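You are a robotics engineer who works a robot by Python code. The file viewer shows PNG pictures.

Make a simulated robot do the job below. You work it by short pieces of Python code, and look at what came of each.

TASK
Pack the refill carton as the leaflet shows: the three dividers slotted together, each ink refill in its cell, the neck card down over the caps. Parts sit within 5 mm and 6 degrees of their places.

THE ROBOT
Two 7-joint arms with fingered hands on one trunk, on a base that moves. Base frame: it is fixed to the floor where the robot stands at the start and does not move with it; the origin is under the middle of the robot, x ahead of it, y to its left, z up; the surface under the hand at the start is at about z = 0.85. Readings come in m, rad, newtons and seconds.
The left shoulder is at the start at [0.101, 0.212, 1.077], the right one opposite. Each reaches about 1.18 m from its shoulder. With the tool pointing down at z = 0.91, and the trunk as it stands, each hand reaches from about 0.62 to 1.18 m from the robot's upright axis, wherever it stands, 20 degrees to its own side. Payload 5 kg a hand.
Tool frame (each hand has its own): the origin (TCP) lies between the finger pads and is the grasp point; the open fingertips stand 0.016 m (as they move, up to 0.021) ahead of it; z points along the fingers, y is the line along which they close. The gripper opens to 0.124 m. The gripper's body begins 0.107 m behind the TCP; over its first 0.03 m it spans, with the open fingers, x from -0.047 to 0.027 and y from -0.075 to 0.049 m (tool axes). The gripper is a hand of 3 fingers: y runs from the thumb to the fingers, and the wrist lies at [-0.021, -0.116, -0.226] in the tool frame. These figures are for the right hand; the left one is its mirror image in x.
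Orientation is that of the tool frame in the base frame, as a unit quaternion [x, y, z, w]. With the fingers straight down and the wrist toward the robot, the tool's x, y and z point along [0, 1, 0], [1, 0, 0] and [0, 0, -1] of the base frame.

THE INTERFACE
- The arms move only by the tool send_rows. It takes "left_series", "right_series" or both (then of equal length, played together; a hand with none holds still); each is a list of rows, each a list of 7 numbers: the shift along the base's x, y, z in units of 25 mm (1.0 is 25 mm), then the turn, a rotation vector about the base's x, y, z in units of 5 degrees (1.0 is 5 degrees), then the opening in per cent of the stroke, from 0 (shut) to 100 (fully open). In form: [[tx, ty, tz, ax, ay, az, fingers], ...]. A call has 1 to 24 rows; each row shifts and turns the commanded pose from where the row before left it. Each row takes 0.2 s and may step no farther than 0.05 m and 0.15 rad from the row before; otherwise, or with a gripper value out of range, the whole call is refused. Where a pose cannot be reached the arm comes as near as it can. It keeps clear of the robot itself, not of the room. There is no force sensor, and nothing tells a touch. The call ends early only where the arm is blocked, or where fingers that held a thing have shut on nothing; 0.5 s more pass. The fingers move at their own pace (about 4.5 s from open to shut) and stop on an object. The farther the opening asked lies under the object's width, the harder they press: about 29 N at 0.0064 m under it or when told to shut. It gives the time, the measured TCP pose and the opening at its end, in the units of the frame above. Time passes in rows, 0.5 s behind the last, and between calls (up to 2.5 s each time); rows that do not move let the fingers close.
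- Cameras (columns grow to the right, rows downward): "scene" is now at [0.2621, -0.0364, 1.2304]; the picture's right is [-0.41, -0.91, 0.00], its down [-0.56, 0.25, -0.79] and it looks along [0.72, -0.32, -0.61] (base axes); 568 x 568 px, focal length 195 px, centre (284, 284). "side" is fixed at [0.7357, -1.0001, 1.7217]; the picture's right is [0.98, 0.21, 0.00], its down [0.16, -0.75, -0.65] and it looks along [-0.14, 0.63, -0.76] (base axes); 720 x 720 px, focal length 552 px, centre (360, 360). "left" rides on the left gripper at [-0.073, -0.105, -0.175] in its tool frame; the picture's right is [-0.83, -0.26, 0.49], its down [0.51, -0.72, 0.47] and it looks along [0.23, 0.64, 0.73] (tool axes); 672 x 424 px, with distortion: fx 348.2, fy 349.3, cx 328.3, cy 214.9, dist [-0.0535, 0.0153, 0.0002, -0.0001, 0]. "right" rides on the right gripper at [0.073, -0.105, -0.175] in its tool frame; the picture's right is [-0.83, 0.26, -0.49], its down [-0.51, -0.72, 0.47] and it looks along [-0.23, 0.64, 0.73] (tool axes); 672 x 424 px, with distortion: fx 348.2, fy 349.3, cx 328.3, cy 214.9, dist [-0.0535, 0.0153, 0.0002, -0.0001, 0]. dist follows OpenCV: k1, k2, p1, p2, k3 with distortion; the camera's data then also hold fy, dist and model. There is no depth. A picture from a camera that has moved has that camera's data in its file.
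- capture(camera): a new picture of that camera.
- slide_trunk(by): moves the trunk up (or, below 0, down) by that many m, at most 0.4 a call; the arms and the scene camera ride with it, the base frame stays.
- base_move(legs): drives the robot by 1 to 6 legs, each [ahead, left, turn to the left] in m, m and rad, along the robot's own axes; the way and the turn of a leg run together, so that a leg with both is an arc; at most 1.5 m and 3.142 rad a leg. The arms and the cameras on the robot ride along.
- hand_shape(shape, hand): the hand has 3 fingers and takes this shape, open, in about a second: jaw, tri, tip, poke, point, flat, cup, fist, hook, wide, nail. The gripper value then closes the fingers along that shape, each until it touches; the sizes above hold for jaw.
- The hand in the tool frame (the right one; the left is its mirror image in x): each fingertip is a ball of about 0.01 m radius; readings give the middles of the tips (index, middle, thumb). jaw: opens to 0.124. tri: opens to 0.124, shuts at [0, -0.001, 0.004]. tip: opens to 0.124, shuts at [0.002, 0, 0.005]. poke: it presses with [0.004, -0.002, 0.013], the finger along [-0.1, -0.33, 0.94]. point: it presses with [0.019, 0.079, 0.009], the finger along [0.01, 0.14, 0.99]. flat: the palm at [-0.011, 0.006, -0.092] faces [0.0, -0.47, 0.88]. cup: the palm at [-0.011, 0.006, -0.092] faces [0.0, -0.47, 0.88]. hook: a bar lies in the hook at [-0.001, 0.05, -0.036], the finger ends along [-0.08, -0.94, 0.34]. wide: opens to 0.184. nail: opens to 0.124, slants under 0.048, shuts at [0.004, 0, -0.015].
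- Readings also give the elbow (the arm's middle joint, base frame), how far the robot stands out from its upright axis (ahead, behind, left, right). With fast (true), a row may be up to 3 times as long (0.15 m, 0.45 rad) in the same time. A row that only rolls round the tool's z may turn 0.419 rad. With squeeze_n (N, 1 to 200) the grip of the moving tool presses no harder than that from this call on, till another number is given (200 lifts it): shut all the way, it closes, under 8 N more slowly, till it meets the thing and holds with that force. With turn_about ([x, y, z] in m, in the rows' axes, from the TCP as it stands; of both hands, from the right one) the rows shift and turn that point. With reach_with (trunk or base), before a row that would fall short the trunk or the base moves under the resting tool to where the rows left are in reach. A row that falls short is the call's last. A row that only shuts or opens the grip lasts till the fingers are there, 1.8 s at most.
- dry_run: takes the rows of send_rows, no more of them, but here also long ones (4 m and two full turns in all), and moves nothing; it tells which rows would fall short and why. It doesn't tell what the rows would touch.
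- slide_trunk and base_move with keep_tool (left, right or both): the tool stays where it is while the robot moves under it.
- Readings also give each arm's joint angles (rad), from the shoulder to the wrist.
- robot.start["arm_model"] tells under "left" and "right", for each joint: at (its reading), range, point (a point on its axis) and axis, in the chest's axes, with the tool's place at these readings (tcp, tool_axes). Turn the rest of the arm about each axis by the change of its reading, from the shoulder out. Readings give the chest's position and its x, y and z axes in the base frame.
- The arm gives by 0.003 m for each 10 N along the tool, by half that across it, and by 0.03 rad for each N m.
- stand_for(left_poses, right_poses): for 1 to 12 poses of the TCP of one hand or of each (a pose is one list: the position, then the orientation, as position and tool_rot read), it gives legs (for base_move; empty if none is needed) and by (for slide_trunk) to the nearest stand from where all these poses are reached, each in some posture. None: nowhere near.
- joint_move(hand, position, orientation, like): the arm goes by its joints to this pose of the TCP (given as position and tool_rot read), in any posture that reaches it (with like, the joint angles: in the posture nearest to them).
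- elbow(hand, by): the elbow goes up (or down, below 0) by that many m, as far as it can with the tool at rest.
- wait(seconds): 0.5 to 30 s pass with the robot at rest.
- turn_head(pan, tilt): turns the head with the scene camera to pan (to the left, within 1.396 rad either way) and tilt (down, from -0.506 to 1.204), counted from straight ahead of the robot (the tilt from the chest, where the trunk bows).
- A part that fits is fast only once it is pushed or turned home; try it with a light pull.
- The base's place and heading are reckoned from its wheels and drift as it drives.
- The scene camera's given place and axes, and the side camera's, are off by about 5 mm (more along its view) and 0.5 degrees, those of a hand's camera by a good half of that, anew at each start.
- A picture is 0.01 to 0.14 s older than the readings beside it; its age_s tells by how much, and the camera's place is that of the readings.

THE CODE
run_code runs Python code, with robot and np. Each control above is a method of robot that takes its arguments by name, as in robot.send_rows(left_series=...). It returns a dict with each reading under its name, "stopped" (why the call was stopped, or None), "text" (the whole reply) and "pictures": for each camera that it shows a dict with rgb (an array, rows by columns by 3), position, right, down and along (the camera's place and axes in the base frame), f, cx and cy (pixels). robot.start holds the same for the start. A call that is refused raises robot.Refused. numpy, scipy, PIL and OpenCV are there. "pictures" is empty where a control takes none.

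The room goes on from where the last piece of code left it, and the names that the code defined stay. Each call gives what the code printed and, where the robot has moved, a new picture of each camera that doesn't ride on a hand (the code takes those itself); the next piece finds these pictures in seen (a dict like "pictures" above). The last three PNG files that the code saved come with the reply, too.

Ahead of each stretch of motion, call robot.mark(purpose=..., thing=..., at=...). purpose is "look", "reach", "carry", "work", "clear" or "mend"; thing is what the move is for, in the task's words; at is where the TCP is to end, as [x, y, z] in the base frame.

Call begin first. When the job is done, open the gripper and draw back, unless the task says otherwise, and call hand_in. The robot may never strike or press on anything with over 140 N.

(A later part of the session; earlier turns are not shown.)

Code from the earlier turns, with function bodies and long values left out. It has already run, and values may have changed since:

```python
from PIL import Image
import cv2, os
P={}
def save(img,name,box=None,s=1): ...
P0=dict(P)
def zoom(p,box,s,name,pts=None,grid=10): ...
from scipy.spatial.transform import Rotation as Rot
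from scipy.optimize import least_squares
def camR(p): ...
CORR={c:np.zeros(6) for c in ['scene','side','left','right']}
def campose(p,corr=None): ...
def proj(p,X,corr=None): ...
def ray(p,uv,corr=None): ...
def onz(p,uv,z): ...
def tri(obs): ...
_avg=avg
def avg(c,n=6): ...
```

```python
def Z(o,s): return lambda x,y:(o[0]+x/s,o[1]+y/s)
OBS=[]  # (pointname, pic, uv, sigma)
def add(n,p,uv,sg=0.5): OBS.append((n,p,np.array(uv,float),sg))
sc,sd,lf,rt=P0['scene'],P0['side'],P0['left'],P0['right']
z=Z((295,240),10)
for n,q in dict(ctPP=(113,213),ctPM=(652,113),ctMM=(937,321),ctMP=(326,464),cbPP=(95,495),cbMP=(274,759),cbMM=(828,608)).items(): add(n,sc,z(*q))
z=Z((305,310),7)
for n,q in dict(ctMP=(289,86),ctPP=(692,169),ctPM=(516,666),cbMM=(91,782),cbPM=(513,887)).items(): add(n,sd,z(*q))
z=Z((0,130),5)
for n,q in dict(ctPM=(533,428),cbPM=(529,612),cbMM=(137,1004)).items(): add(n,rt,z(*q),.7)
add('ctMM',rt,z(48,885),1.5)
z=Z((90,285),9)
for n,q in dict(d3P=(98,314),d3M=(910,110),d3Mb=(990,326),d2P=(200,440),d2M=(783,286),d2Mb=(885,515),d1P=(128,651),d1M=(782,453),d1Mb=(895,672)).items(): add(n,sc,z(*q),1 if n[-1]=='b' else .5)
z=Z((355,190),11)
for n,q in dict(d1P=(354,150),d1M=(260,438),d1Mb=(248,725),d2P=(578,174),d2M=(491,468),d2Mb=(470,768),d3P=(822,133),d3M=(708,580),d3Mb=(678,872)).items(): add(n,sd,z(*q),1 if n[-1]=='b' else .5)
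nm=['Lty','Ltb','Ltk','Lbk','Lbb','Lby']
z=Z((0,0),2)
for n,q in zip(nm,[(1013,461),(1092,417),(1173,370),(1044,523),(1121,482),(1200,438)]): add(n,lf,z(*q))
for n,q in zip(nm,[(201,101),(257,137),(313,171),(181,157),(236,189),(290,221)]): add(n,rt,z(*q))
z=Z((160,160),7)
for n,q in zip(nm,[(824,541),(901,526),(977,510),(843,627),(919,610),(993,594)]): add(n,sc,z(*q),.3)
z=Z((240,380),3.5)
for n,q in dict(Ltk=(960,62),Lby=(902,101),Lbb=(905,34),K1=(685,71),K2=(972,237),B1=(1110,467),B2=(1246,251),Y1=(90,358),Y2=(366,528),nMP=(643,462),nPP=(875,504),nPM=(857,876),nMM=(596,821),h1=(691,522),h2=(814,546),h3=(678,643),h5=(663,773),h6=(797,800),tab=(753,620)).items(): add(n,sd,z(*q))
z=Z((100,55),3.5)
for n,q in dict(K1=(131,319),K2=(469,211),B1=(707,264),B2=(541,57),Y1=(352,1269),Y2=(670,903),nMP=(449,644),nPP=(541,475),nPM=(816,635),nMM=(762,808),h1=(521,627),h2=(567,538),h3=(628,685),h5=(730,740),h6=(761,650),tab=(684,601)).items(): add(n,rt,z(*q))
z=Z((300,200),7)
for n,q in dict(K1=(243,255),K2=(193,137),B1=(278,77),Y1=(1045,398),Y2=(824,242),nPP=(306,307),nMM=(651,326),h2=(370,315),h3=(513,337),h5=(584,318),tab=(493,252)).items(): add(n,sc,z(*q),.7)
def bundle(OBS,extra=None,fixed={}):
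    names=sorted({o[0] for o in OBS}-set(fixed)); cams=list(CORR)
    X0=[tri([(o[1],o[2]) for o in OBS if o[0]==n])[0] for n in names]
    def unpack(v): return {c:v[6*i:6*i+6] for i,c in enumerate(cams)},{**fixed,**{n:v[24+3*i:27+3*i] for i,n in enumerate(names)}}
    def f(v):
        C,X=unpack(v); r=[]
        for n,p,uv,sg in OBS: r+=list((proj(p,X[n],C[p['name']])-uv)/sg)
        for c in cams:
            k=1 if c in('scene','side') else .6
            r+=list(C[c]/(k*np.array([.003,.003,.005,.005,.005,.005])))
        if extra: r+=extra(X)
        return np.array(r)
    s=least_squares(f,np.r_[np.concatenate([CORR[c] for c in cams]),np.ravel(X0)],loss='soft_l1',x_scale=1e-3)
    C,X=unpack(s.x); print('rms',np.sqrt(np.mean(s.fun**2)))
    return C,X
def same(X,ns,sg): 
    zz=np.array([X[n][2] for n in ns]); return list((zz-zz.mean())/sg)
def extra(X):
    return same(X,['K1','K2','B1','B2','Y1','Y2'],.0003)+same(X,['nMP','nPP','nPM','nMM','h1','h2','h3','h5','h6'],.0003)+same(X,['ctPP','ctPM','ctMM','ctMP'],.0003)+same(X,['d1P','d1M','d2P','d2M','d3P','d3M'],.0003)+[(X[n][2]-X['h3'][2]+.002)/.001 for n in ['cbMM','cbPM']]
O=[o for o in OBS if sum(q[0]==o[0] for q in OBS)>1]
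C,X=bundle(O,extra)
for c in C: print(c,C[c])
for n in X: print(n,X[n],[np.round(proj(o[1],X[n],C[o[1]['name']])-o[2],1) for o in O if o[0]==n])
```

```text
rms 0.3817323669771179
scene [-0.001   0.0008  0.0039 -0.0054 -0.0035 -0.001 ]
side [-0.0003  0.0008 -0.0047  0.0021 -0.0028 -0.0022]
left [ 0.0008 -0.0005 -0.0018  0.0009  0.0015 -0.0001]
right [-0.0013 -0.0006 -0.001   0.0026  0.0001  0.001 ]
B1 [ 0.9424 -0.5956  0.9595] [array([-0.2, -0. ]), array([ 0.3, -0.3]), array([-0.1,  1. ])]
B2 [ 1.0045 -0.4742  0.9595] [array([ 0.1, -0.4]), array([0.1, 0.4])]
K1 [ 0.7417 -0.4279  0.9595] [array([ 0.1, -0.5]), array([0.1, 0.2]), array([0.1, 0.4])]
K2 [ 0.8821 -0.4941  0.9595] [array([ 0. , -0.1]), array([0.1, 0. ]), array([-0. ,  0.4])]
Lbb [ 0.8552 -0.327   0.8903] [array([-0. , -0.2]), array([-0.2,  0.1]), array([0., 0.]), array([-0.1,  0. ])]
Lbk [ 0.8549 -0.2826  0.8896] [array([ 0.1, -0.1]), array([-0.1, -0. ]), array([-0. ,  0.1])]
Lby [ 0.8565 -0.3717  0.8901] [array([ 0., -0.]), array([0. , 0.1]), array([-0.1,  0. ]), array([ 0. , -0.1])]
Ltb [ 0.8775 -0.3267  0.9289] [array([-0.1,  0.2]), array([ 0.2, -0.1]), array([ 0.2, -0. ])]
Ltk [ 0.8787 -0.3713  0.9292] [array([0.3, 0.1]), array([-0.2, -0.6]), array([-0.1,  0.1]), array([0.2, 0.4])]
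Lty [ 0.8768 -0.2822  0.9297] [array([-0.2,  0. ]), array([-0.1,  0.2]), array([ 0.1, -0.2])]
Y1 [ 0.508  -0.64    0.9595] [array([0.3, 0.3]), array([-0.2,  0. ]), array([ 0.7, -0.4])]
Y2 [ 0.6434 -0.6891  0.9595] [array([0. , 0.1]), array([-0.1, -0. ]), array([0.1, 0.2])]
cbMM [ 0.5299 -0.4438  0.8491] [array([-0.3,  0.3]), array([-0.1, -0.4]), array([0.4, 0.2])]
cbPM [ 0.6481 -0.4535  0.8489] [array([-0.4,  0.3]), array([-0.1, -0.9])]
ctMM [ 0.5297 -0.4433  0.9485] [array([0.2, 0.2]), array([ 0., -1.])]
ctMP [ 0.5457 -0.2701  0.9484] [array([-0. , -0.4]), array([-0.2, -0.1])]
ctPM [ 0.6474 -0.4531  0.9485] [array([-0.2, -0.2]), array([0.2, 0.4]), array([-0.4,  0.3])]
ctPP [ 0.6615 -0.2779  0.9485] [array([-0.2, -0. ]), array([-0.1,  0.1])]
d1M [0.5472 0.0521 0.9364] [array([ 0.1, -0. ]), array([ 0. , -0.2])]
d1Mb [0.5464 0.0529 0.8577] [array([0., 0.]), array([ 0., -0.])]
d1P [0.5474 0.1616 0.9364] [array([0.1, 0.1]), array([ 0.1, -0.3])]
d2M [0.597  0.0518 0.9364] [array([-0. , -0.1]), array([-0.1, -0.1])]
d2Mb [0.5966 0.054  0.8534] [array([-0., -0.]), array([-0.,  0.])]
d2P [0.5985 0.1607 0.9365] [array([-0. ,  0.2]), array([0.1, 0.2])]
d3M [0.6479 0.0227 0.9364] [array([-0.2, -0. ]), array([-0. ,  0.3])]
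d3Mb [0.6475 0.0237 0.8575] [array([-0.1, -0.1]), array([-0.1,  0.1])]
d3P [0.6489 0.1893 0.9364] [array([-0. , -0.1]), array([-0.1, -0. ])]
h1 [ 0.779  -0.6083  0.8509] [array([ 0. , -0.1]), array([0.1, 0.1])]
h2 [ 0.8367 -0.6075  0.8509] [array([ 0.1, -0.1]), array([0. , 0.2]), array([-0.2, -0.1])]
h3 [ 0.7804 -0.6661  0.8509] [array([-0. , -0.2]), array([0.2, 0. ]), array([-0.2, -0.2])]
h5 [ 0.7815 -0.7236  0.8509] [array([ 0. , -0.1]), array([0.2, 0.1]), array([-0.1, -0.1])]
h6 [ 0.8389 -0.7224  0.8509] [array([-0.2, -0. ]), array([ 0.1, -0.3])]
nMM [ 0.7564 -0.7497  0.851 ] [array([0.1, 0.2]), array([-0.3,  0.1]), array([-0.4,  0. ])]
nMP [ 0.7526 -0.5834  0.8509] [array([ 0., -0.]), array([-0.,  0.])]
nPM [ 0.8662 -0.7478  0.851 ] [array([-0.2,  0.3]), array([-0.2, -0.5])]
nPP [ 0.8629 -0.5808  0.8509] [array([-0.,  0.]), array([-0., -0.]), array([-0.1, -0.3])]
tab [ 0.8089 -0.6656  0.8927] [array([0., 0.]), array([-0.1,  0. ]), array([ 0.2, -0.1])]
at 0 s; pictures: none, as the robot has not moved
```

```python
CORR.update(C); X0=dict(X)
R0=Rot.from_matrix(np.array([[0,1,0],[1,0,0],[0,0,-1]]).T)
def ori(yaw,pitch=0,roll=0):
    # yaw about base z; pitch>0: fingers lean toward tool +y ; roll about tool y
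    return Rot.from_euler('z',yaw,degrees=True)*R0*Rot.from_euler('x',-pitch,degrees=True)*Rot.from_euler('y',roll,degrees=True)
def pose(p,yaw,pitch=0): return [float(a) for a in list(p)+list(ori(yaw,pitch).as_quat())]
L=[pose([.648,.106,.92],0),pose([.596,-.361,.92],-5),pose([.596,-.361,1.04],-5),pose([.598,.106,.92],0),pose([.547,.106,.92],0),pose([.547,.106,1.03],0),pose([.596,-.39,.92],-95),pose([.596,-.33,1.03],-95)]
Rr=[pose([1.0045,-.474,.955],0),pose([.9424,-.5956,.955],0),pose([.508,-.64,.955],0),pose([.57,-.3,.96],0),pose([.57,-.3,1.08],0),pose([.81,-.666,.88],90),pose([.596,-.361,.97],85),pose([.81,-.666,.88],-90),pose([.596,-.361,.97],-95)]
for p in L: print('L',np.round(p,2),robot.stand_for(left_poses=[p])['text'])
for p in Rr: print('R',np.round(p,2),robot.stand_for(right_poses=[p])['text'])
print(robot.stand_for(left_poses=L,right_poses=Rr[:7])['text'])
print(tri([(sd,(617,357)),(sc,(298,172))]),tri([(sd,(595,196)),(sc,(171,180))]),tri([(sd,(482,436)),(rt,(159,147))]))
def circ(c,r,z,n=40):
    a=np.linspace(0,2*np.pi,n+1); return np.c_[c[0]+r*np.cos(a),c[1]+r*np.sin(a),np.full(n+1,z)]
prof=[(.025,.85),(.025,.917),(.0145,.932),(.0145,.957),(.012,.9595)]
zoom(sc,(390,225,465,300),13,'a.png',[proj(sc,circ(X[n],r,z)) for n in ['Y1','Y2'] for r,z in prof])
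zoom(rt,(100,130,165,215),12,'b.png',[proj(rt,circ(X[n],r,z)) for n in ['K1'] for r,z in prof])
zoom(sd,(440,130,580,255),8,'c.png')
```

```text
L [0.65 0.11 0.92 0.71 0.71 0.   0.  ] legs: []
by: 0.0
L [ 0.6  -0.36  0.92  0.74  0.68  0.    0.  ] legs: []
by: 0.0
L [ 0.6  -0.36  1.04  0.74  0.68  0.    0.  ] legs: []
by: 0.0
L [0.6  0.11 0.92 0.71 0.71 0.   0.  ] legs: []
by: 0.0
L [0.55 0.11 0.92 0.71 0.71 0.   0.  ] legs: []
by: -0.1
L [0.55 0.11 1.03 0.71 0.71 0.   0.  ] legs: []
by: 0.0
L [ 0.6  -0.39  0.92  1.   -0.04  0.    0.  ] legs: []
by: 0.0
L [ 0.6  -0.33  1.03  1.   -0.04  0.    0.  ] legs: []
by: 0.0
R [ 1.   -0.47  0.96  0.71  0.71  0.    0.  ] legs: [[0.15, 0.0, 0.0]]
by: 0.0
R [ 0.94 -0.6   0.96  0.71  0.71  0.    0.  ] legs: [[0.075, -0.075, 0.0]]
by: 0.0
R [ 0.51 -0.64  0.96  0.71  0.71  0.    0.  ] legs: []
by: 0.0
R [ 0.57 -0.3   0.96  0.71  0.71  0.    0.  ] legs: []
by: 0.0
R [ 0.57 -0.3   1.08  0.71  0.71  0.    0.  ] legs: []
by: 0.0
R [ 0.81 -0.67  0.88  0.    1.    0.    0.  ] legs: [[0.15, -0.15, 0.0]]
by: 0.0
R [ 0.6  -0.36  0.97  0.04  1.    0.    0.  ] legs: []
by: 0.0
R [ 0.81 -0.67  0.88  1.    0.    0.    0.  ] legs: [[0.075, 0.0, 0.0]]
by: 0.0
R [ 0.6  -0.36  0.97  1.   -0.04  0.    0.  ] legs: []
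by: 0.0
legs: [[0.075, -0.225, 0.0]]
by: -0.2
(array([ 0.9881, -0.4117,  1.1143]), [array([-0.3,  0.3]), array([-0.1, -0.1])]) (array([0.979 , 0.0077, 1.1173]), [array([ 0.3, -0.9]), array([0.5, 0.6])]) (array([ 0.8366, -0.4132,  0.854 ]), [array([-0.1,  0.1]), array([-0.1, -0.2])])
at 0 s; pictures: scene, side, a.png, b.png, c.png
```

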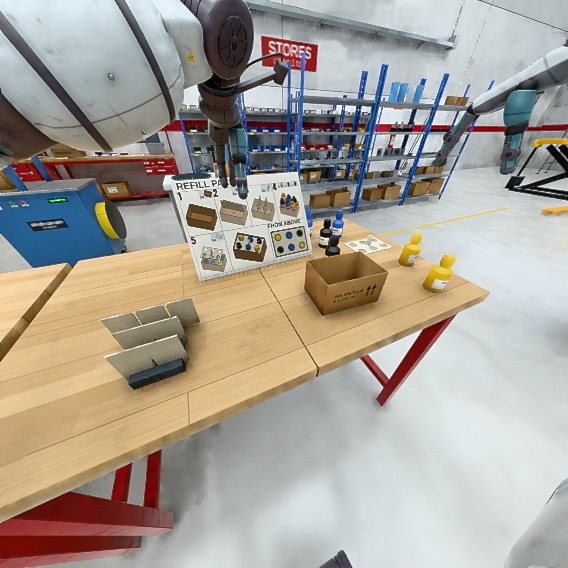

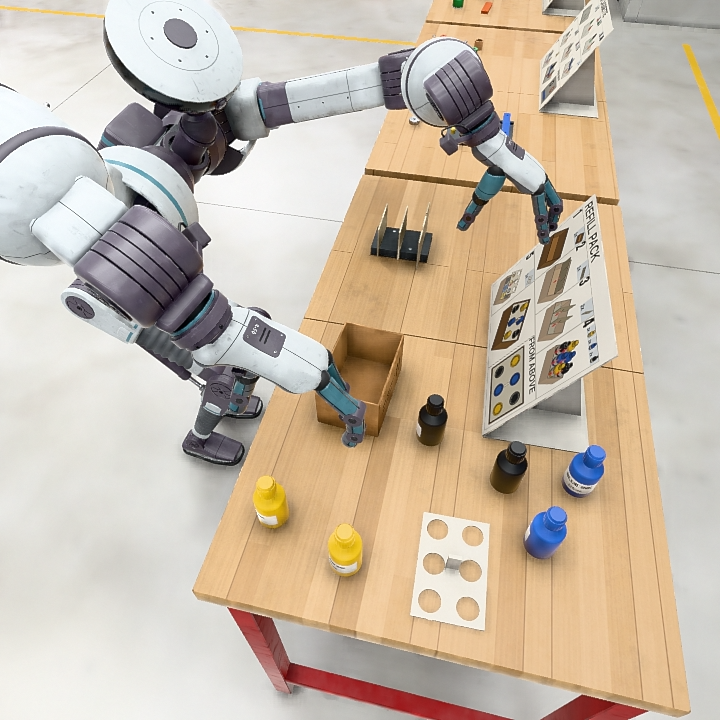

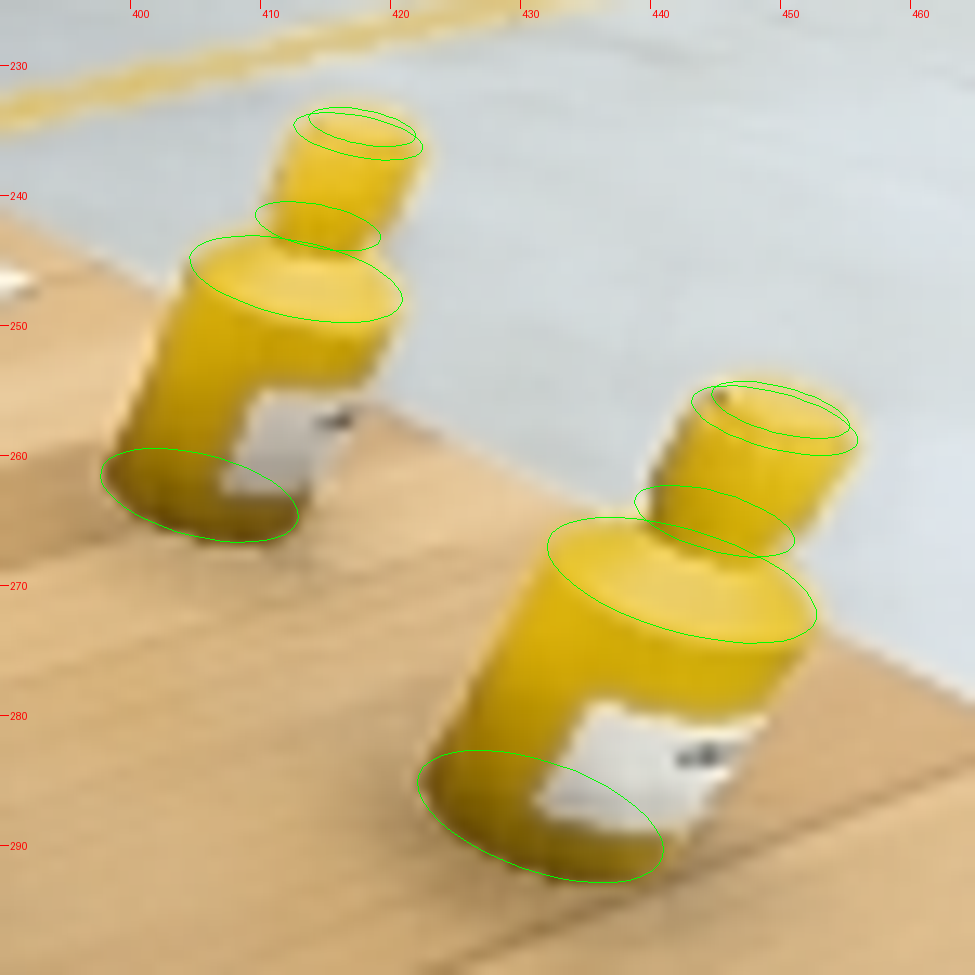

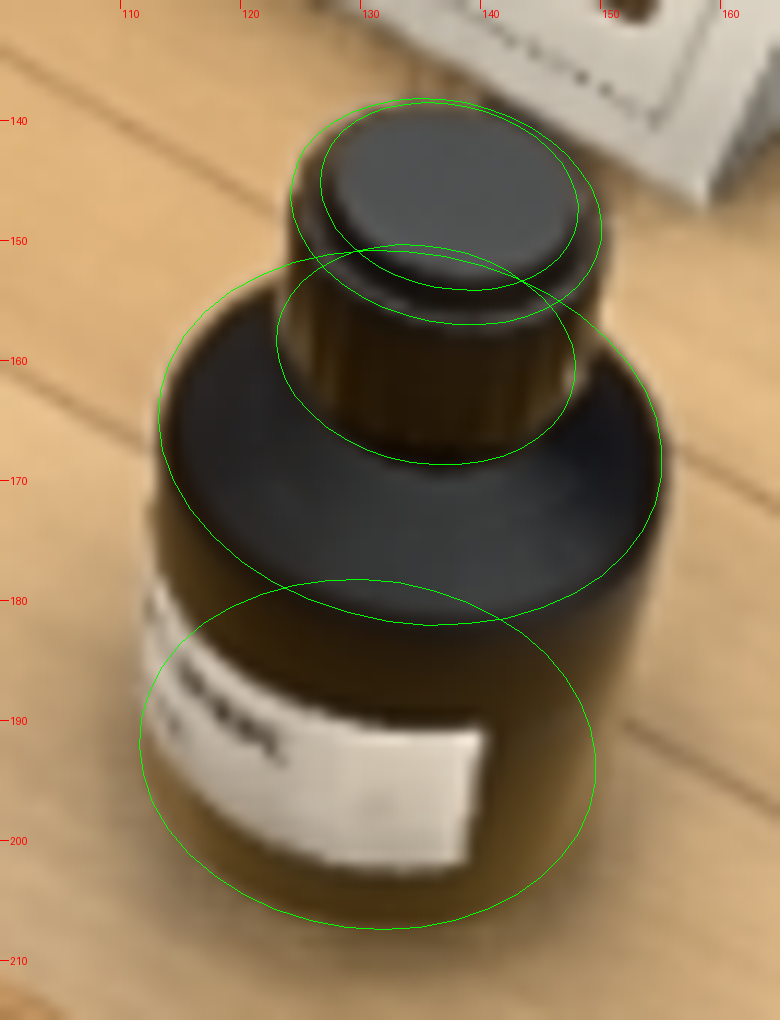

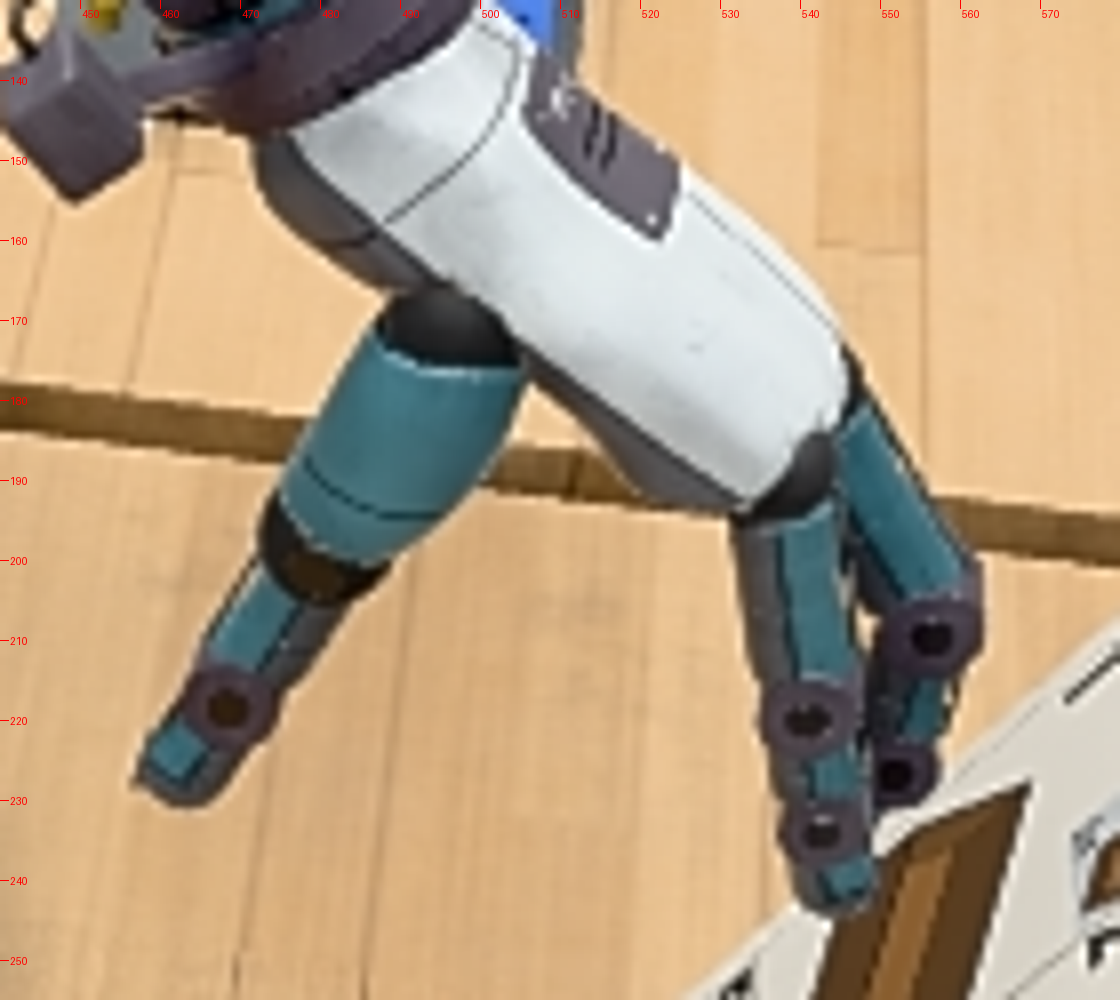

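```python
AM=robot.start['arm_model']; S=dict(robot.start)
def chest(S): 
    M=np.array(S['chest axes']).T; u,s,vt=np.linalg.svd(M); return np.array(S['chest position']),u@vt
def fk(h,q,ch,full=False):
    m=AM[h]; R=np.eye(3); t=np.zeros(3); pts=[];axs=[]
    for i in range(7):
        a=np.array(m['axis'][i]); a=a/np.linalg.norm(a); p=np.array(m['point'][i])
        pts.append(ch[0]+ch[1]@(R@p+t)); axs.append(ch[1]@R@a)
        Ri=cv2.Rodrigues(a*(q[i]-m['at'][i]))[0]
        t=R@(p-Ri@p)+t; R=R@Ri
    T=np.array(m['tool_axes']).T
    pos=ch[0]+ch[1]@(R@np.array(m['tcp'])+t); Rm=ch[1]@R@T
    return (pos,Rm,np.array(pts),np.array(axs)) if full else (pos,Rm)
def ik(h,p,Rt,q0,ch,it=80):
    lo,hi=np.array(AM[h]['range']).T; q=np.array(q0,float)
    for k in range(it):
        pos,Rm,pts,axs=fk(h,q,ch,True)
        e=np.r_[p-pos,.3*Rot.from_matrix(Rt.as_matrix()@Rm.T).as_rotvec()]
        if np.linalg.norm(e)<1e-4: break
        J=np.r_[np.cross(axs,pos-pts).T,.3*axs.T]
        w=np.ones(7)
        for _ in range(2):
            dq=w*((J*w).T@np.linalg.solve((J*w)@(J*w).T+1e-4*np.eye(6),e))
            w[((q+dq<lo+.02)&(dq<0)&(q<lo+.05))|((q+dq>hi-.02)&(dq>0)&(q>hi-.05))]=0
        q=np.clip(q+dq*min(1,.3/max(1e-9,np.abs(dq).max())),lo+.02,hi-.02)
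    return q,np.linalg.norm(e)
def cur(h): return np.array(S[h+'_position']),Rot.from_quat(S[h+'_tool_rot'])
def dry(h,wps,g=50):
    p,R=cur(h); rows=[]
    for q,Rq in wps:
        rows.append([float(a) for a in np.r_[(np.array(q)-p)/.025,np.degrees((Rq*R.inv()).as_rotvec())/5,g]]); p,R=np.array(q),Rq
    return robot.dry_run(**{h+'_series':rows})['text']
for h in ['left','right']: print(fk(h,S[h+'_joint angles'],chest(S),True)[2])
print(dry('left',[([.648,.106,1.0],ori(0)),([.648,.106,.925],ori(0)),([.648,.106,1.04],ori(0)),([.596,-.361,1.04],ori(-5)),([.596,-.361,.92],ori(-5)),([.596,-.361,1.04],ori(-5)),([.598,.106,1.0],ori(0)),([.598,.106,.925],ori(0)),([.598,.106,1.04],ori(0)),([.596,-.39,1.04],ori(-95)),([.596,-.39,.92],ori(-95)),([.596,-.39,1.04],ori(-95)),([.547,.106,1.0],ori(0)),([.547,.106,.925],ori(0))]))
print(dry('right',[([1.0045,-.474,1.05],ori(0)),([1.0045,-.474,.955],ori(0))]))
print(dry('right',[([.9424,-.5956,1.05],ori(0)),([.9424,-.5956,.955],ori(0))]))
print(dry('right',[([.81,-.666,1.0],ori(90)),([.81,-.666,.885],ori(90))]))
print(dry('right',[([.81,-.666,1.0],ori(-90)),([.81,-.666,.885],ori(-90)),([.596,-.361,1.05],ori(-95)),([.596,-.361,.96],ori(-95))]))
```

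```text
[[ 0.1008  0.1283  1.077 ]
 [ 0.1008  0.2121  1.077 ]
 [ 0.2385  0.2398  1.1063]
 [ 0.5642  0.2706  1.186 ]
 [ 0.6296  0.1521  1.2402]
 [ 0.6966 -0.1222  1.3426]
 [ 0.7297 -0.1221  1.2987]]
[[ 0.1008 -0.1276  1.077 ]
 [ 0.1008 -0.2113  1.077 ]
 [ 0.0789 -0.2902  1.1948]
 [ 0.0602 -0.4894  1.4658]
 [ 0.1876 -0.5603  1.4626]
 [ 0.4606 -0.6652  1.3949]
 [ 0.4938 -0.6652  1.351 ]]
left hand would fall short: row 10, 11, 12, 13, 14 (row 10: joint 7 at its end (1 is at the shoulder); short by 0.06 m and 0.209 rad; the last pose is in reach with the trunk moved by -0.1 m; with reach_with the robot looks for a place from which the rows are in reach)
left fingertips at the last pose, as now bent (base frame): [[0.619, 0.097, 0.922], [0.619, 0.122, 0.921], [0.476, 0.106, 0.923]]
right hand would fall short: row 1, 2 (row 1: joint 2, 7 at its end (1 is at the shoulder); short by 0.06 m and 0.017 rad; another posture of the arm reaches the last pose; with reach_with the robot looks for a place from which the rows are in reach)
right fingertips at the last pose, as now bent (base frame): [[1.075, -0.465, 0.952], [1.076, -0.49, 0.951], [0.932, -0.474, 0.954]]
every row is in reach
right fingertips at the last pose, as now bent (base frame): [[1.013, -0.587, 0.952], [1.014, -0.612, 0.951], [0.87, -0.596, 0.954]]
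right hand would fall short: row 1, 2 (row 1: joint 6 at its end (1 is at the shoulder); short by 0.015 m and 0.07 rad; the last pose is in reach with the trunk moved by -0.05 m; with reach_with the robot looks for a place from which the rows are in reach)
right fingertips at the last pose, as now bent (base frame): [[0.801, -0.595, 0.882], [0.826, -0.594, 0.881], [0.81, -0.738, 0.884]]
right hand would fall short: row 1, 2, 3, 4 (row 1: joint 2, 7 at its end (1 is at the shoulder); short by 0.244 m and 1.344 rad; another posture of the arm reaches the last pose; with reach_with the robot looks for a place from which the rows are in reach)
right fingertips at the last pose, as now bent (base frame): [[0.599, -0.433, 0.957], [0.574, -0.431, 0.956], [0.602, -0.289, 0.959]]
at 0 s; pictures: scene, side
```

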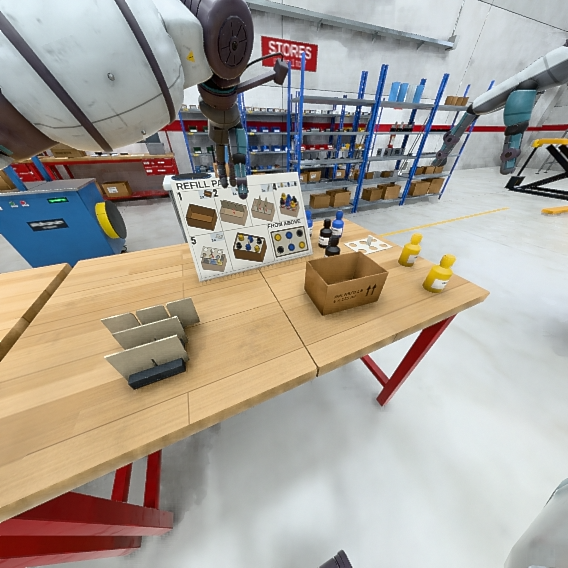

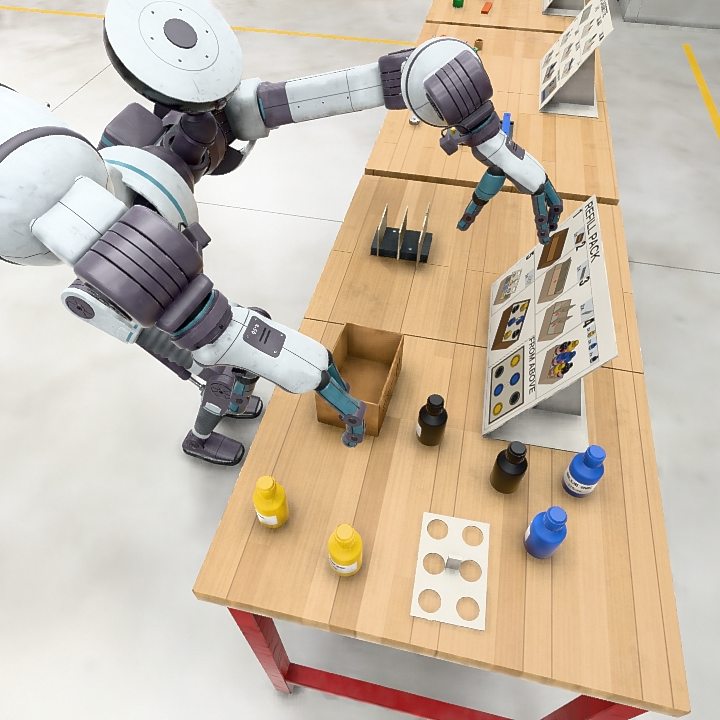

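```python
def dryb(h,wps,b):
    b=np.array([b[0],b[1],0]); t=dry(h,[(np.array(p)-b,R) for p,R in wps]); return t.split('\n')[0]
for b in [(0,-.25),(0,-.35),(0,-.45),(-.05,-.35),(.04,-.4)]:
    print('== base',b)
    print('long',dryb('left',[([.648,.106,1.0],ori(0)),([.648,.106,.925],ori(0)),([.648,.106,1.04],ori(0)),([.596,-.361,1.04],ori(-5)),([.596,-.361,.92],ori(-5))],b))
    for yw in (85,-95):
        print('short',yw,dryb('left',[([.547,.106,1.0],ori(0)),([.547,.106,.925],ori(0)),([.547,.106,1.04],ori(0)),([.596,-.39,1.04],ori(yw)),([.596,-.39,.92],ori(yw)),([.596,-.39,1.0],ori(yw)),([.598,.106,1.0],ori(0)),([.598,.106,.925],ori(0))],b))
    for n,yw,zz in [('B2',45,.955),('B1',45,.955),('Y1',85,.955),('tab',90,.885)]:
        x,y=X[n][:2]
        print(n,dryb('right',[([x,y,1.05],ori(yw)),([x,y,zz],ori(yw)),([x,y,1.08],ori(yw)),([.57,-.33,1.08],ori(85)),([.57,-.33,.955],ori(85))],b))
```

```text
== base (0, -0.25)
long every row is in reach
short 85 every row is in reach
short -95 left hand would fall short: row 4, 5, 6, 7 (row 4: joint 7 at its end (1 is at the shoulder); short by 0.094 m and 0.314 rad; another posture of the arm reaches the last pose; with reach_with the robot looks for a place from which the rows are in reach)
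B2 right hand would fall short: row 1, 2, 3, 4, 5 (row 1: joint 2 at its end (1 is at the shoulder); short by 0.018 m and 0.017 rad; another posture of the arm reaches the last pose; with reach_with the robot looks for a place from which the rows are in reach)
B1 right hand would fall short: row 4, 5 (row 4: the arm would meet the other arm; short by 0.154 m and 0.227 rad; another posture of the arm reaches the last pose; with reach_with the robot looks for a place from which the rows are in reach)
Y1 every row is in reach
tab every row is in reach
== base (0, -0.35)
long every row is in reach
short 85 every row is in reach
short -95 left hand would fall short: row 4, 5, 6, 7 (row 4: joint 7 at its end (1 is at the shoulder); short by 0.149 m and 0.506 rad; another posture of the arm reaches the last pose; with reach_with the robot looks for a place from which the rows are in reach)
B2 right hand would fall short: row 1, 2, 3, 4, 5 (row 1: joint 2 at its end (1 is at the shoulder); short by 0.058 m and 0.07 rad; another posture of the arm reaches the last pose; with reach_with the robot looks for a place from which the rows are in reach)
B1 right hand would fall short: row 4, 5 (row 4: the arm would meet the other arm; short by 0.274 m and 0.419 rad; another posture of the arm reaches the last pose; with reach_with the robot looks for a place from which the rows are in reach)
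Y1 every row is in reach
tab right hand would fall short: row 4, 5 (row 4: the arm would meet the other arm; short by 0.229 m and 0.052 rad; another posture of the arm reaches the last pose; with reach_with the robot looks for a place from which the rows are in reach)
== base (0, -0.45)
long every row is in reach
short 85 every row is in reach
short -95 left hand would fall short: row 4, 5, 6, 7 (row 4: joint 7 at its end (1 is at the shoulder); short by 0.351 m and 1.169 rad; another posture of the arm reaches the last pose; with reach_with the robot looks for a place from which the rows are in reach)
B2 right hand would fall short: row 1, 2, 3, 4, 5 (row 1: joint 2, 7 at its end (1 is at the shoulder); short by 0.192 m and 0.175 rad; another posture of the arm reaches the last pose; with reach_with the robot looks for a place from which the rows are in reach)
B1 right hand would fall short: row 4, 5 (row 4: the arm would meet the other arm; short by 0.401 m and 0.611 rad; another posture of the arm reaches the last pose; with reach_with the robot looks for a place from which the rows are in reach)
Y1 right hand would fall short: row 4, 5 (row 4: the arm would meet the other arm; short by 0.078 m and 0.0 rad; another posture of the arm reaches the last pose; with reach_with the robot looks for a place from which the rows are in reach)
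tab right hand would fall short: row 4, 5 (row 4: the arm would meet the other arm; short by 0.303 m and 0.052 rad; another posture of the arm reaches the last pose; with reach_with the robot looks for a place from which the rows are in reach)
== base (-0.05, -0.35)
long every row is in reach
short 85 every row is in reach
short -95 left hand would fall short: row 4, 5, 6, 7 (row 4: joint 7 at its end (1 is at the shoulder); short by 0.201 m and 0.681 rad; another posture of the arm reaches the last pose; with reach_with the robot looks for a place from which the rows are in reach)
B2 right hand would fall short: row 1, 2, 3, 4, 5 (row 1: joint 2 at its end (1 is at the shoulder); short by 0.106 m and 0.122 rad; another posture of the arm reaches the last pose; with reach_with the robot looks for a place from which the rows are in reach)
B1 right hand would fall short: row 3, 4, 5 (row 3: joint 2 at its end (1 is at the shoulder); short by 0.01 m and 0.0 rad; another posture of the arm reaches the last pose; with reach_with the robot looks for a place from which the rows are in reach)
Y1 right hand would fall short: row 4, 5 (row 4: the arm would meet the other arm; short by 0.052 m and 0.0 rad; another posture of the arm reaches the last pose; with reach_with the robot looks for a place from which the rows are in reach)
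tab right hand would fall short: row 4, 5 (row 4: the arm would meet the other arm; short by 0.194 m and 0.035 rad; another posture of the arm reaches the last pose; with reach_with the robot looks for a place from which the rows are in reach)
== base (0.04, -0.4)
long every row is in reach
short 85 every row is in reach
short -95 left hand would fall short: row 4, 5, 6, 7 (row 4: joint 6, 7 at its end (1 is at the shoulder); short by 0.144 m and 0.489 rad; another posture of the arm reaches the last pose; with reach_with the robot looks for a place from which the rows are in reach)
B2 right hand would fall short: row 1, 2, 3, 4, 5 (row 1: joint 2, 7 at its end (1 is at the shoulder); short by 0.064 m and 0.052 rad; another posture of the arm reaches the last pose; with reach_with the robot looks for a place from which the rows are in reach)
B1 right hand would fall short: row 4, 5 (row 4: the arm would meet the other arm; short by 0.354 m and 0.541 rad; another posture of the arm reaches the last pose; with reach_with the robot looks for a place from which the rows are in reach)
Y1 every row is in reach
tab right hand would fall short: row 4, 5 (row 4: the arm would meet the other arm; short by 0.293 m and 0.052 rad; another posture of the arm reaches the last pose; with reach_with the robot looks for a place from which the rows are in reach)
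at 0 s; pictures: scene, side
```

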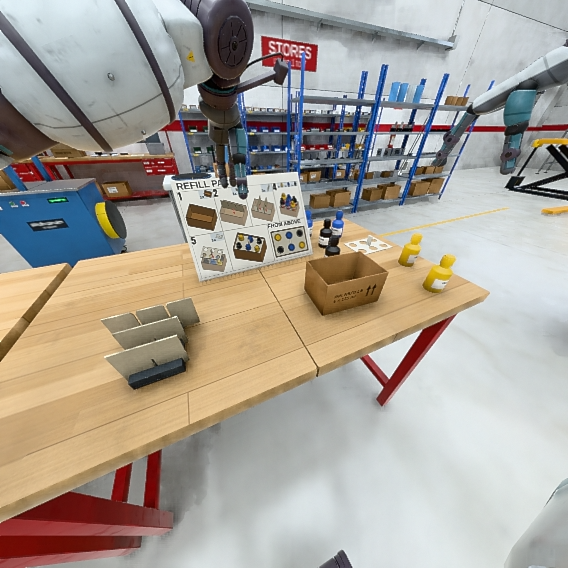

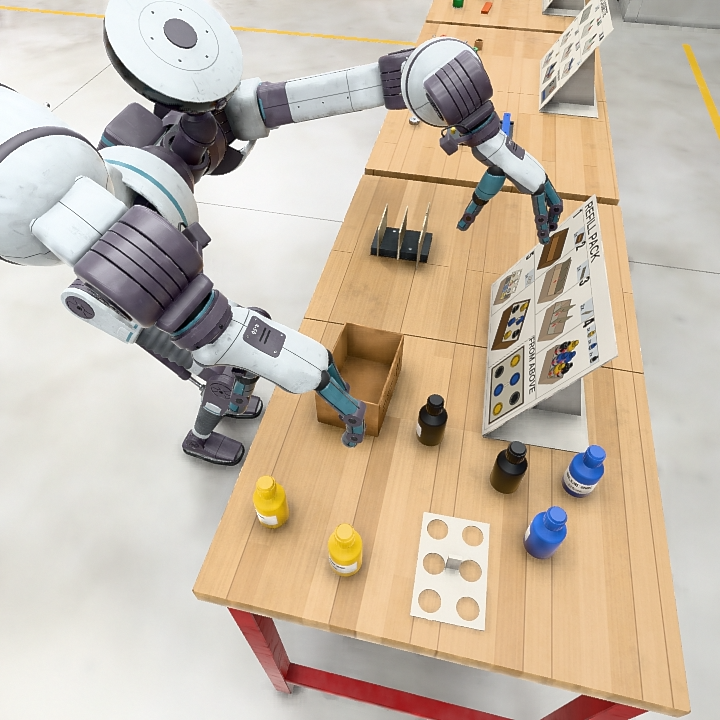

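```python
for b in [(0,-.15),(0,-.2),(.03,-.2),(.03,-.25),(.05,-.25)]:
    print('== base',b)
    print('long',dryb('left',[([.648,.106,1.0],ori(0)),([.648,.106,.925],ori(0)),([.648,.106,1.04],ori(0)),([.596,-.361,1.04],ori(-5)),([.596,-.361,.92],ori(-5)),([.596,-.361,1.0],ori(-5)),([.598,.106,1.0],ori(0)),([.598,.106,.925],ori(0)),([.598,.106,1.04],ori(0)),([.57,-.39,1.04],ori(85)),([.57,-.39,.92],ori(85)),([.57,-.39,1.0],ori(85)),([.547,.135,1.0],ori(0)),([.547,.135,.925],ori(0))],b)[:130])
    for xx in (.565,.625):
        print('short',xx,dryb('left',[([.547,.077,1.0],ori(0)),([.547,.077,.925],ori(0)),([.547,.077,1.04],ori(0)),([xx,-.39,1.04],ori(85)),([xx,-.39,.92],ori(85)),([xx,-.39,1.0],ori(85)),([.598,.106,1.0],ori(0)),([.598,.106,.925],ori(0))],b)[:130])
    for n,yw,zz in [('B2',30,.955),('B2',50,.955),('B2',70,.955),('tab',90,.885)]:
        x,y=X[n][:2]
        print(n,yw,dryb('right',[([x,y,1.02],ori(yw)),([x,y,zz],ori(yw)),([x,y,1.08],ori(yw))],b)[:130])
```

```text
== base (0, -0.15)
long every row is in reach
short 0.565 left hand would fall short: row 2 (row 2: joint 4 at its end (1 is at the shoulder); short by 0.038 m and 0.0 rad; another posture
short 0.625 left hand would fall short: row 2 (row 2: joint 4 at its end (1 is at the shoulder); short by 0.038 m and 0.0 rad; another posture
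B2 30 every row is in reach
B2 50 right hand would fall short: row 3 (row 3: joint 2 at its end (1 is at the shoulder); short by 0.053 m and 0.0 rad; another postur
B2 70 right hand would fall short: row 1, 2, 3 (row 1: joint 2 at its end (1 is at the shoulder); short by 0.041 m and 0.087 rad; no cle
tab 90 every row is in reach
== base (0, -0.2)
long every row is in reach
short 0.565 left hand would fall short: row 2 (row 2: joint 4 at its end (1 is at the shoulder); short by 0.013 m and 0.0 rad; another posture
short 0.625 left hand would fall short: row 2 (row 2: joint 4 at its end (1 is at the shoulder); short by 0.013 m and 0.0 rad; another posture
B2 30 every row is in reach
B2 50 right hand would fall short: row 1, 3 (row 1: joint 2 at its end (1 is at the shoulder); short by 0.006 m and 0.017 rad; another p
B2 70 right hand would fall short: row 1, 2, 3 (row 1: joint 2 at its end (1 is at the shoulder); short by 0.043 m and 0.087 rad; no cle
tab 90 every row is in reach
== base (0.03, -0.2)
long left hand would fall short: row 13, 14 (row 13: joint 4 at its end (1 is at the shoulder); short by 0.168 m and 0.471 rad; the las
short 0.565 left hand would fall short: row 1, 2, 3 (row 1: joint 4 at its end (1 is at the shoulder); short by 0.013 m and 0.0 rad; another p
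short 0.625 left hand would fall short: row 1, 2, 3 (row 1: joint 4 at its end (1 is at the shoulder); short by 0.013 m and 0.0 rad; another p
B2 30 every row is in reach
B2 50 every row is in reach
B2 70 right hand would fall short: row 1, 2, 3 (row 1: joint 2 at its end (1 is at the shoulder); short by 0.012 m and 0.035 rad; anothe
tab 90 every row is in reach
== base (0.03, -0.25)
long left hand would fall short: row 13, 14 (row 13: joint 4 at its end (1 is at the shoulder); short by 0.191 m and 0.541 rad; another
short 0.565 left hand would fall short: row 2, 3 (row 2: joint 4 at its end (1 is at the shoulder); short by 0.05 m and 0.0 rad; another postu
short 0.625 left hand would fall short: row 2, 3 (row 2: joint 4 at its end (1 is at the shoulder); short by 0.05 m and 0.0 rad; another postu
B2 30 every row is in reach
B2 50 every row is in reach
B2 70 right hand would fall short: row 1, 2, 3 (row 1: joint 2 at its end (1 is at the shoulder); short by 0.022 m and 0.052 rad; anothe
tab 90 every row is in reach
== base (0.05, -0.25)
long left hand would fall short: row 13, 14 (row 13: joint 4 at its end (1 is at the shoulder); short by 0.232 m and 0.663 rad; the las
short 0.565 left hand would fall short: row 1, 2, 3, 4 (row 1: joint 4 at its end (1 is at the shoulder); short by 0.025 m and 0.0 rad; anothe
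short 0.625 left hand would fall short: row 1, 2, 3, 4 (row 1: joint 4 at its end (1 is at the shoulder); short by 0.025 m and 0.0 rad; anothe
B2 30 every row is in reach
B2 50 every row is in reach
B2 70 right hand would fall short: row 3 (row 3: joint 2 at its end (1 is at the shoulder); short by 0.057 m and 0.0 rad; another postur
tab 90 every row is in reach
at 0 s; pictures: scene, side
```

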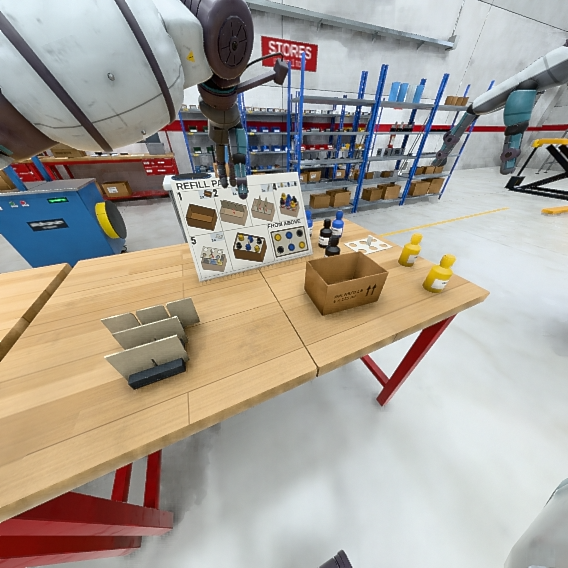

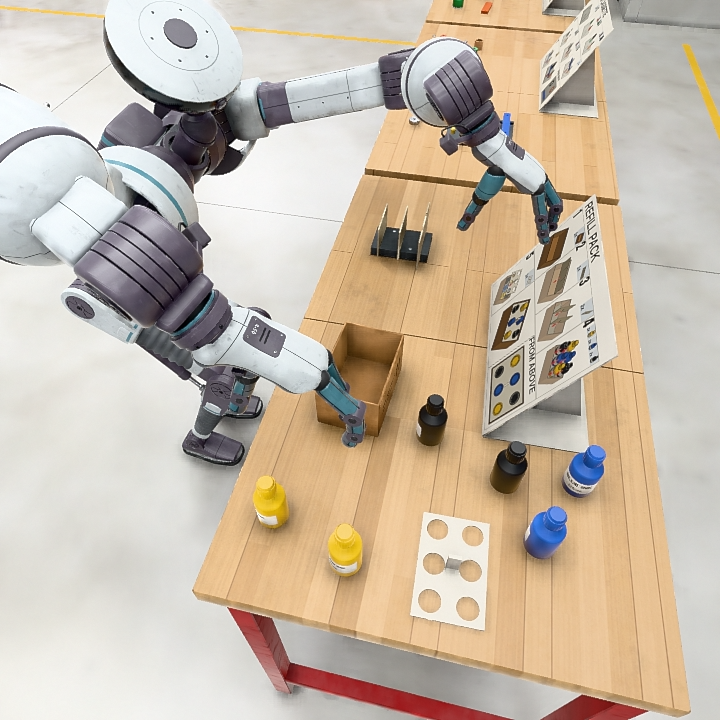

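```python
for b in [(0,-.24),(0,-.28),(-.02,-.22),(-.02,-.26)]:
    print('== base',b)
    for yy,xx in ((.135,.567),(.077,.625)):
        print('short',xx,dryb('left',[([.598,yy,.925],ori(0)),([.598,yy,1.04],ori(0)),([xx,-.39,1.04],ori(85)),([xx,-.39,.925],ori(85)),([xx,-.39,1.0],ori(85)),([.547,yy,1.0],ori(0)),([.547,yy,.925],ori(0)),([.547,yy,1.04],ori(0)),([xx,-.33,1.04],ori(85)),([xx,-.33,.925],ori(85)),([xx,-.33,1.04],ori(85)),([.6,.1,1.1],ori(20))],b)[:130])
    for n,yw,zz in [('B2',15,.955),('B2',25,.955),('B2',35,.955),('tab',90,.885)]:
        x,y=X[n][:2]
        print(n,yw,dryb('right',[([x,y,1.0],ori(yw)),([x,y,zz],ori(yw)),([x,y,1.0],ori(yw)),([.8,-.5,1.08],ori(60))],b)[:130])
```

```text
== base (0, -0.24)
short 0.567 every row is in reach
short 0.625 every row is in reach
B2 15 right hand would fall short: row 1, 2, 3, 4 (row 1: joint 2, 7 at its end (1 is at the shoulder); short by 0.262 m and 0.122 rad; 
B2 25 right hand would fall short: row 1, 2, 3 (row 1: joint 2, 7 at its end (1 is at the shoulder); short by 0.072 m and 0.035 rad; ano
B2 35 every row is in reach
tab 90 every row is in reach
== base (0, -0.28)
short 0.567 every row is in reach
short 0.625 every row is in reach
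B2 15 right hand would fall short: row 1, 2, 3, 4 (row 1: joint 2, 7 at its end (1 is at the shoulder); short by 0.323 m and 0.14 rad; a
B2 25 right hand would fall short: row 1, 2, 3 (row 1: joint 2, 7 at its end (1 is at the shoulder); short by 0.175 m and 0.122 rad; ano
B2 35 right hand would fall short: row 1, 3 (row 1: joint 2, 7 at its end (1 is at the shoulder); short by 0.006 m and 0.0 rad; another 
tab 90 every row is in reach
== base (-0.02, -0.22)
short 0.567 every row is in reach
short 0.625 every row is in reach
B2 15 right hand would fall short: row 1, 2, 3, 4 (row 1: joint 2, 7 at its end (1 is at the shoulder); short by 0.238 m and 0.105 rad; 
B2 25 right hand would fall short: row 1, 2, 3 (row 1: joint 2, 7 at its end (1 is at the shoulder); short by 0.014 m and 0.0 rad; anoth
B2 35 right hand would fall short: row 1, 3 (row 1: joint 2 at its end (1 is at the shoulder); short by 0.006 m and 0.0 rad; another pos
tab 90 every row is in reach
== base (-0.02, -0.26)
short 0.567 every row is in reach
short 0.625 every row is in reach
B2 15 right hand would fall short: row 1, 2, 3, 4 (row 1: joint 2, 7 at its end (1 is at the shoulder); short by 0.298 m and 0.122 rad; 
B2 25 right hand would fall short: row 1, 2, 3 (row 1: joint 2, 7 at its end (1 is at the shoulder); short by 0.126 m and 0.087 rad; ano
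B2 35 right hand would fall short: row 1, 2, 3 (row 1: joint 2 at its end (1 is at the shoulder); short by 0.019 m and 0.017 rad; anothe
tab 90 every row is in reach
at 0 s; pictures: scene, side
```

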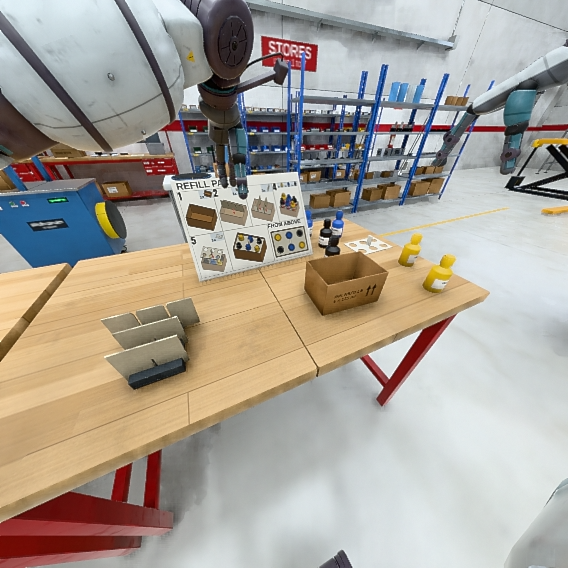

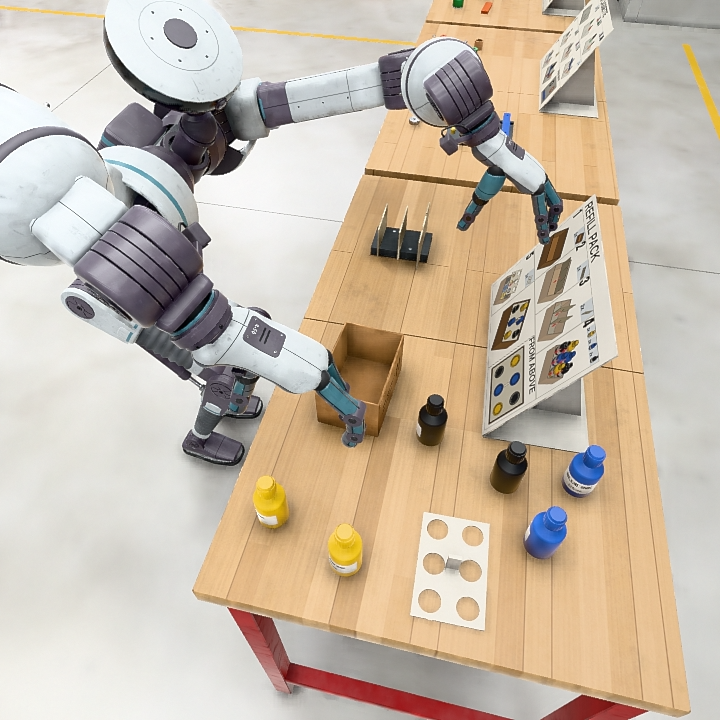

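```python
robot.mark(purpose='reach',thing='long divider',at=[.648,.106,.925])
r=robot.base_move(legs=[[0,-.24,0]],keep_tool='left'); S.update(r); print(r['text'])
P1={c:avg(c,8) for c in ['scene','side','left','right']}
sc=P1['scene']
print({k:v for k,v in sc.items() if k!='rgb'})
def autobox(p,pts,m=12):
    u=proj(p,np.array(pts)); h,w=p['rgb'].shape[:2]
    b=(int(max(0,u[:,0].min()-m)),int(max(0,u[:,1].min()-m)),int(min(w,u[:,0].max()+m)),int(min(h,u[:,1].max()+m)))
    s=max(1,int(min(1150/(b[2]-b[0]),1000/(b[3]-b[1])))); return b,s
def show(p,pts,name,m=12,lines=[]):
    b,s=autobox(p,pts,m); print(name,'box',b,'scale',s)
    zoom(p,b,s,name,list(proj(p,np.array(pts)))+[proj(p,np.array(l)) for l in lines],grid=10 if s>4 else 20); return Z(b[:2],s)
za=show(sc,[X[n] for n in X if n[0]=='c'],'a.png')
zb=show(sc,[X[n] for n in X if n[0] in 'nhBKY'],'b.png')
zc=show(sc,[X[n] for n in X if n[0] in 'L'],'c.png')
```

```text
t: 5.4
left_position: [0.8107, -0.1416, 1.1163]
left_tool_rot: [0.706, 0.708, 0.0, -0.001]
left_opening: 0.1237
left_shape: jaw
left_fingertips: [[-0.0089, 0.0713, 0.0042], [0.0152, 0.0716, 0.0056], [0.0006, -0.0717, 0.0021]]
left_joint angles: [2.37, 0.63, -1.215, 1.709, -1.948, 1.674, -2.154]
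left_elbow: [0.4976, 0.2295, 1.1555]
right_position: [0.5758, -0.8821, 1.1697]
right_tool_rot: [0.707, 0.707, 0.001, 0.0]
right_opening: 0.1236
right_shape: jaw
right_fingertips: [[0.0086, 0.0711, 0.0042], [-0.0156, 0.0713, 0.0049], [-0.0003, -0.0713, 0.0016]]
right_joint angles: [0.822, 2.56, -0.534, 1.703, -0.288, 0.756, 2.606]
right_elbow: [0.0604, -0.7266, 1.4676]
trunk travel left (down, up): [-0.266, 0.298]
robot x, y, heading: [0.0011, -0.2393, -0.001]
stands out: [0.908, 0.298, 0.557, 0.732]
chest position: [0.0829, -0.2376, 1.0898]
chest axes: [[0.8028, 0.0009, -0.5963], [-0.0009, 1.0, 0.0003], [0.5963, 0.0003, 0.8028]]
head pan, tilt: [-0.419, 0.656]
{'position': array([ 0.261 , -0.2732,  1.2304]), 'right': array([-0.4065, -0.9136, -0.0003]), 'down': array([-0.5569,  0.248 , -0.7927]), 'along': array([ 0.7243, -0.3221, -0.6097]), 'f': 194.6, 'cx': 284.0, 'cy': 284.0, 'age_s': 0.024, 'name': 'scene'}
a.png box (206, 256, 318, 339) scale 10
b.png box (242, 207, 397, 288) scale 7
c.png box (198, 232, 252, 275) scale 21
at 5 s; pictures: scene, side, a.png, b.png, c.png
```

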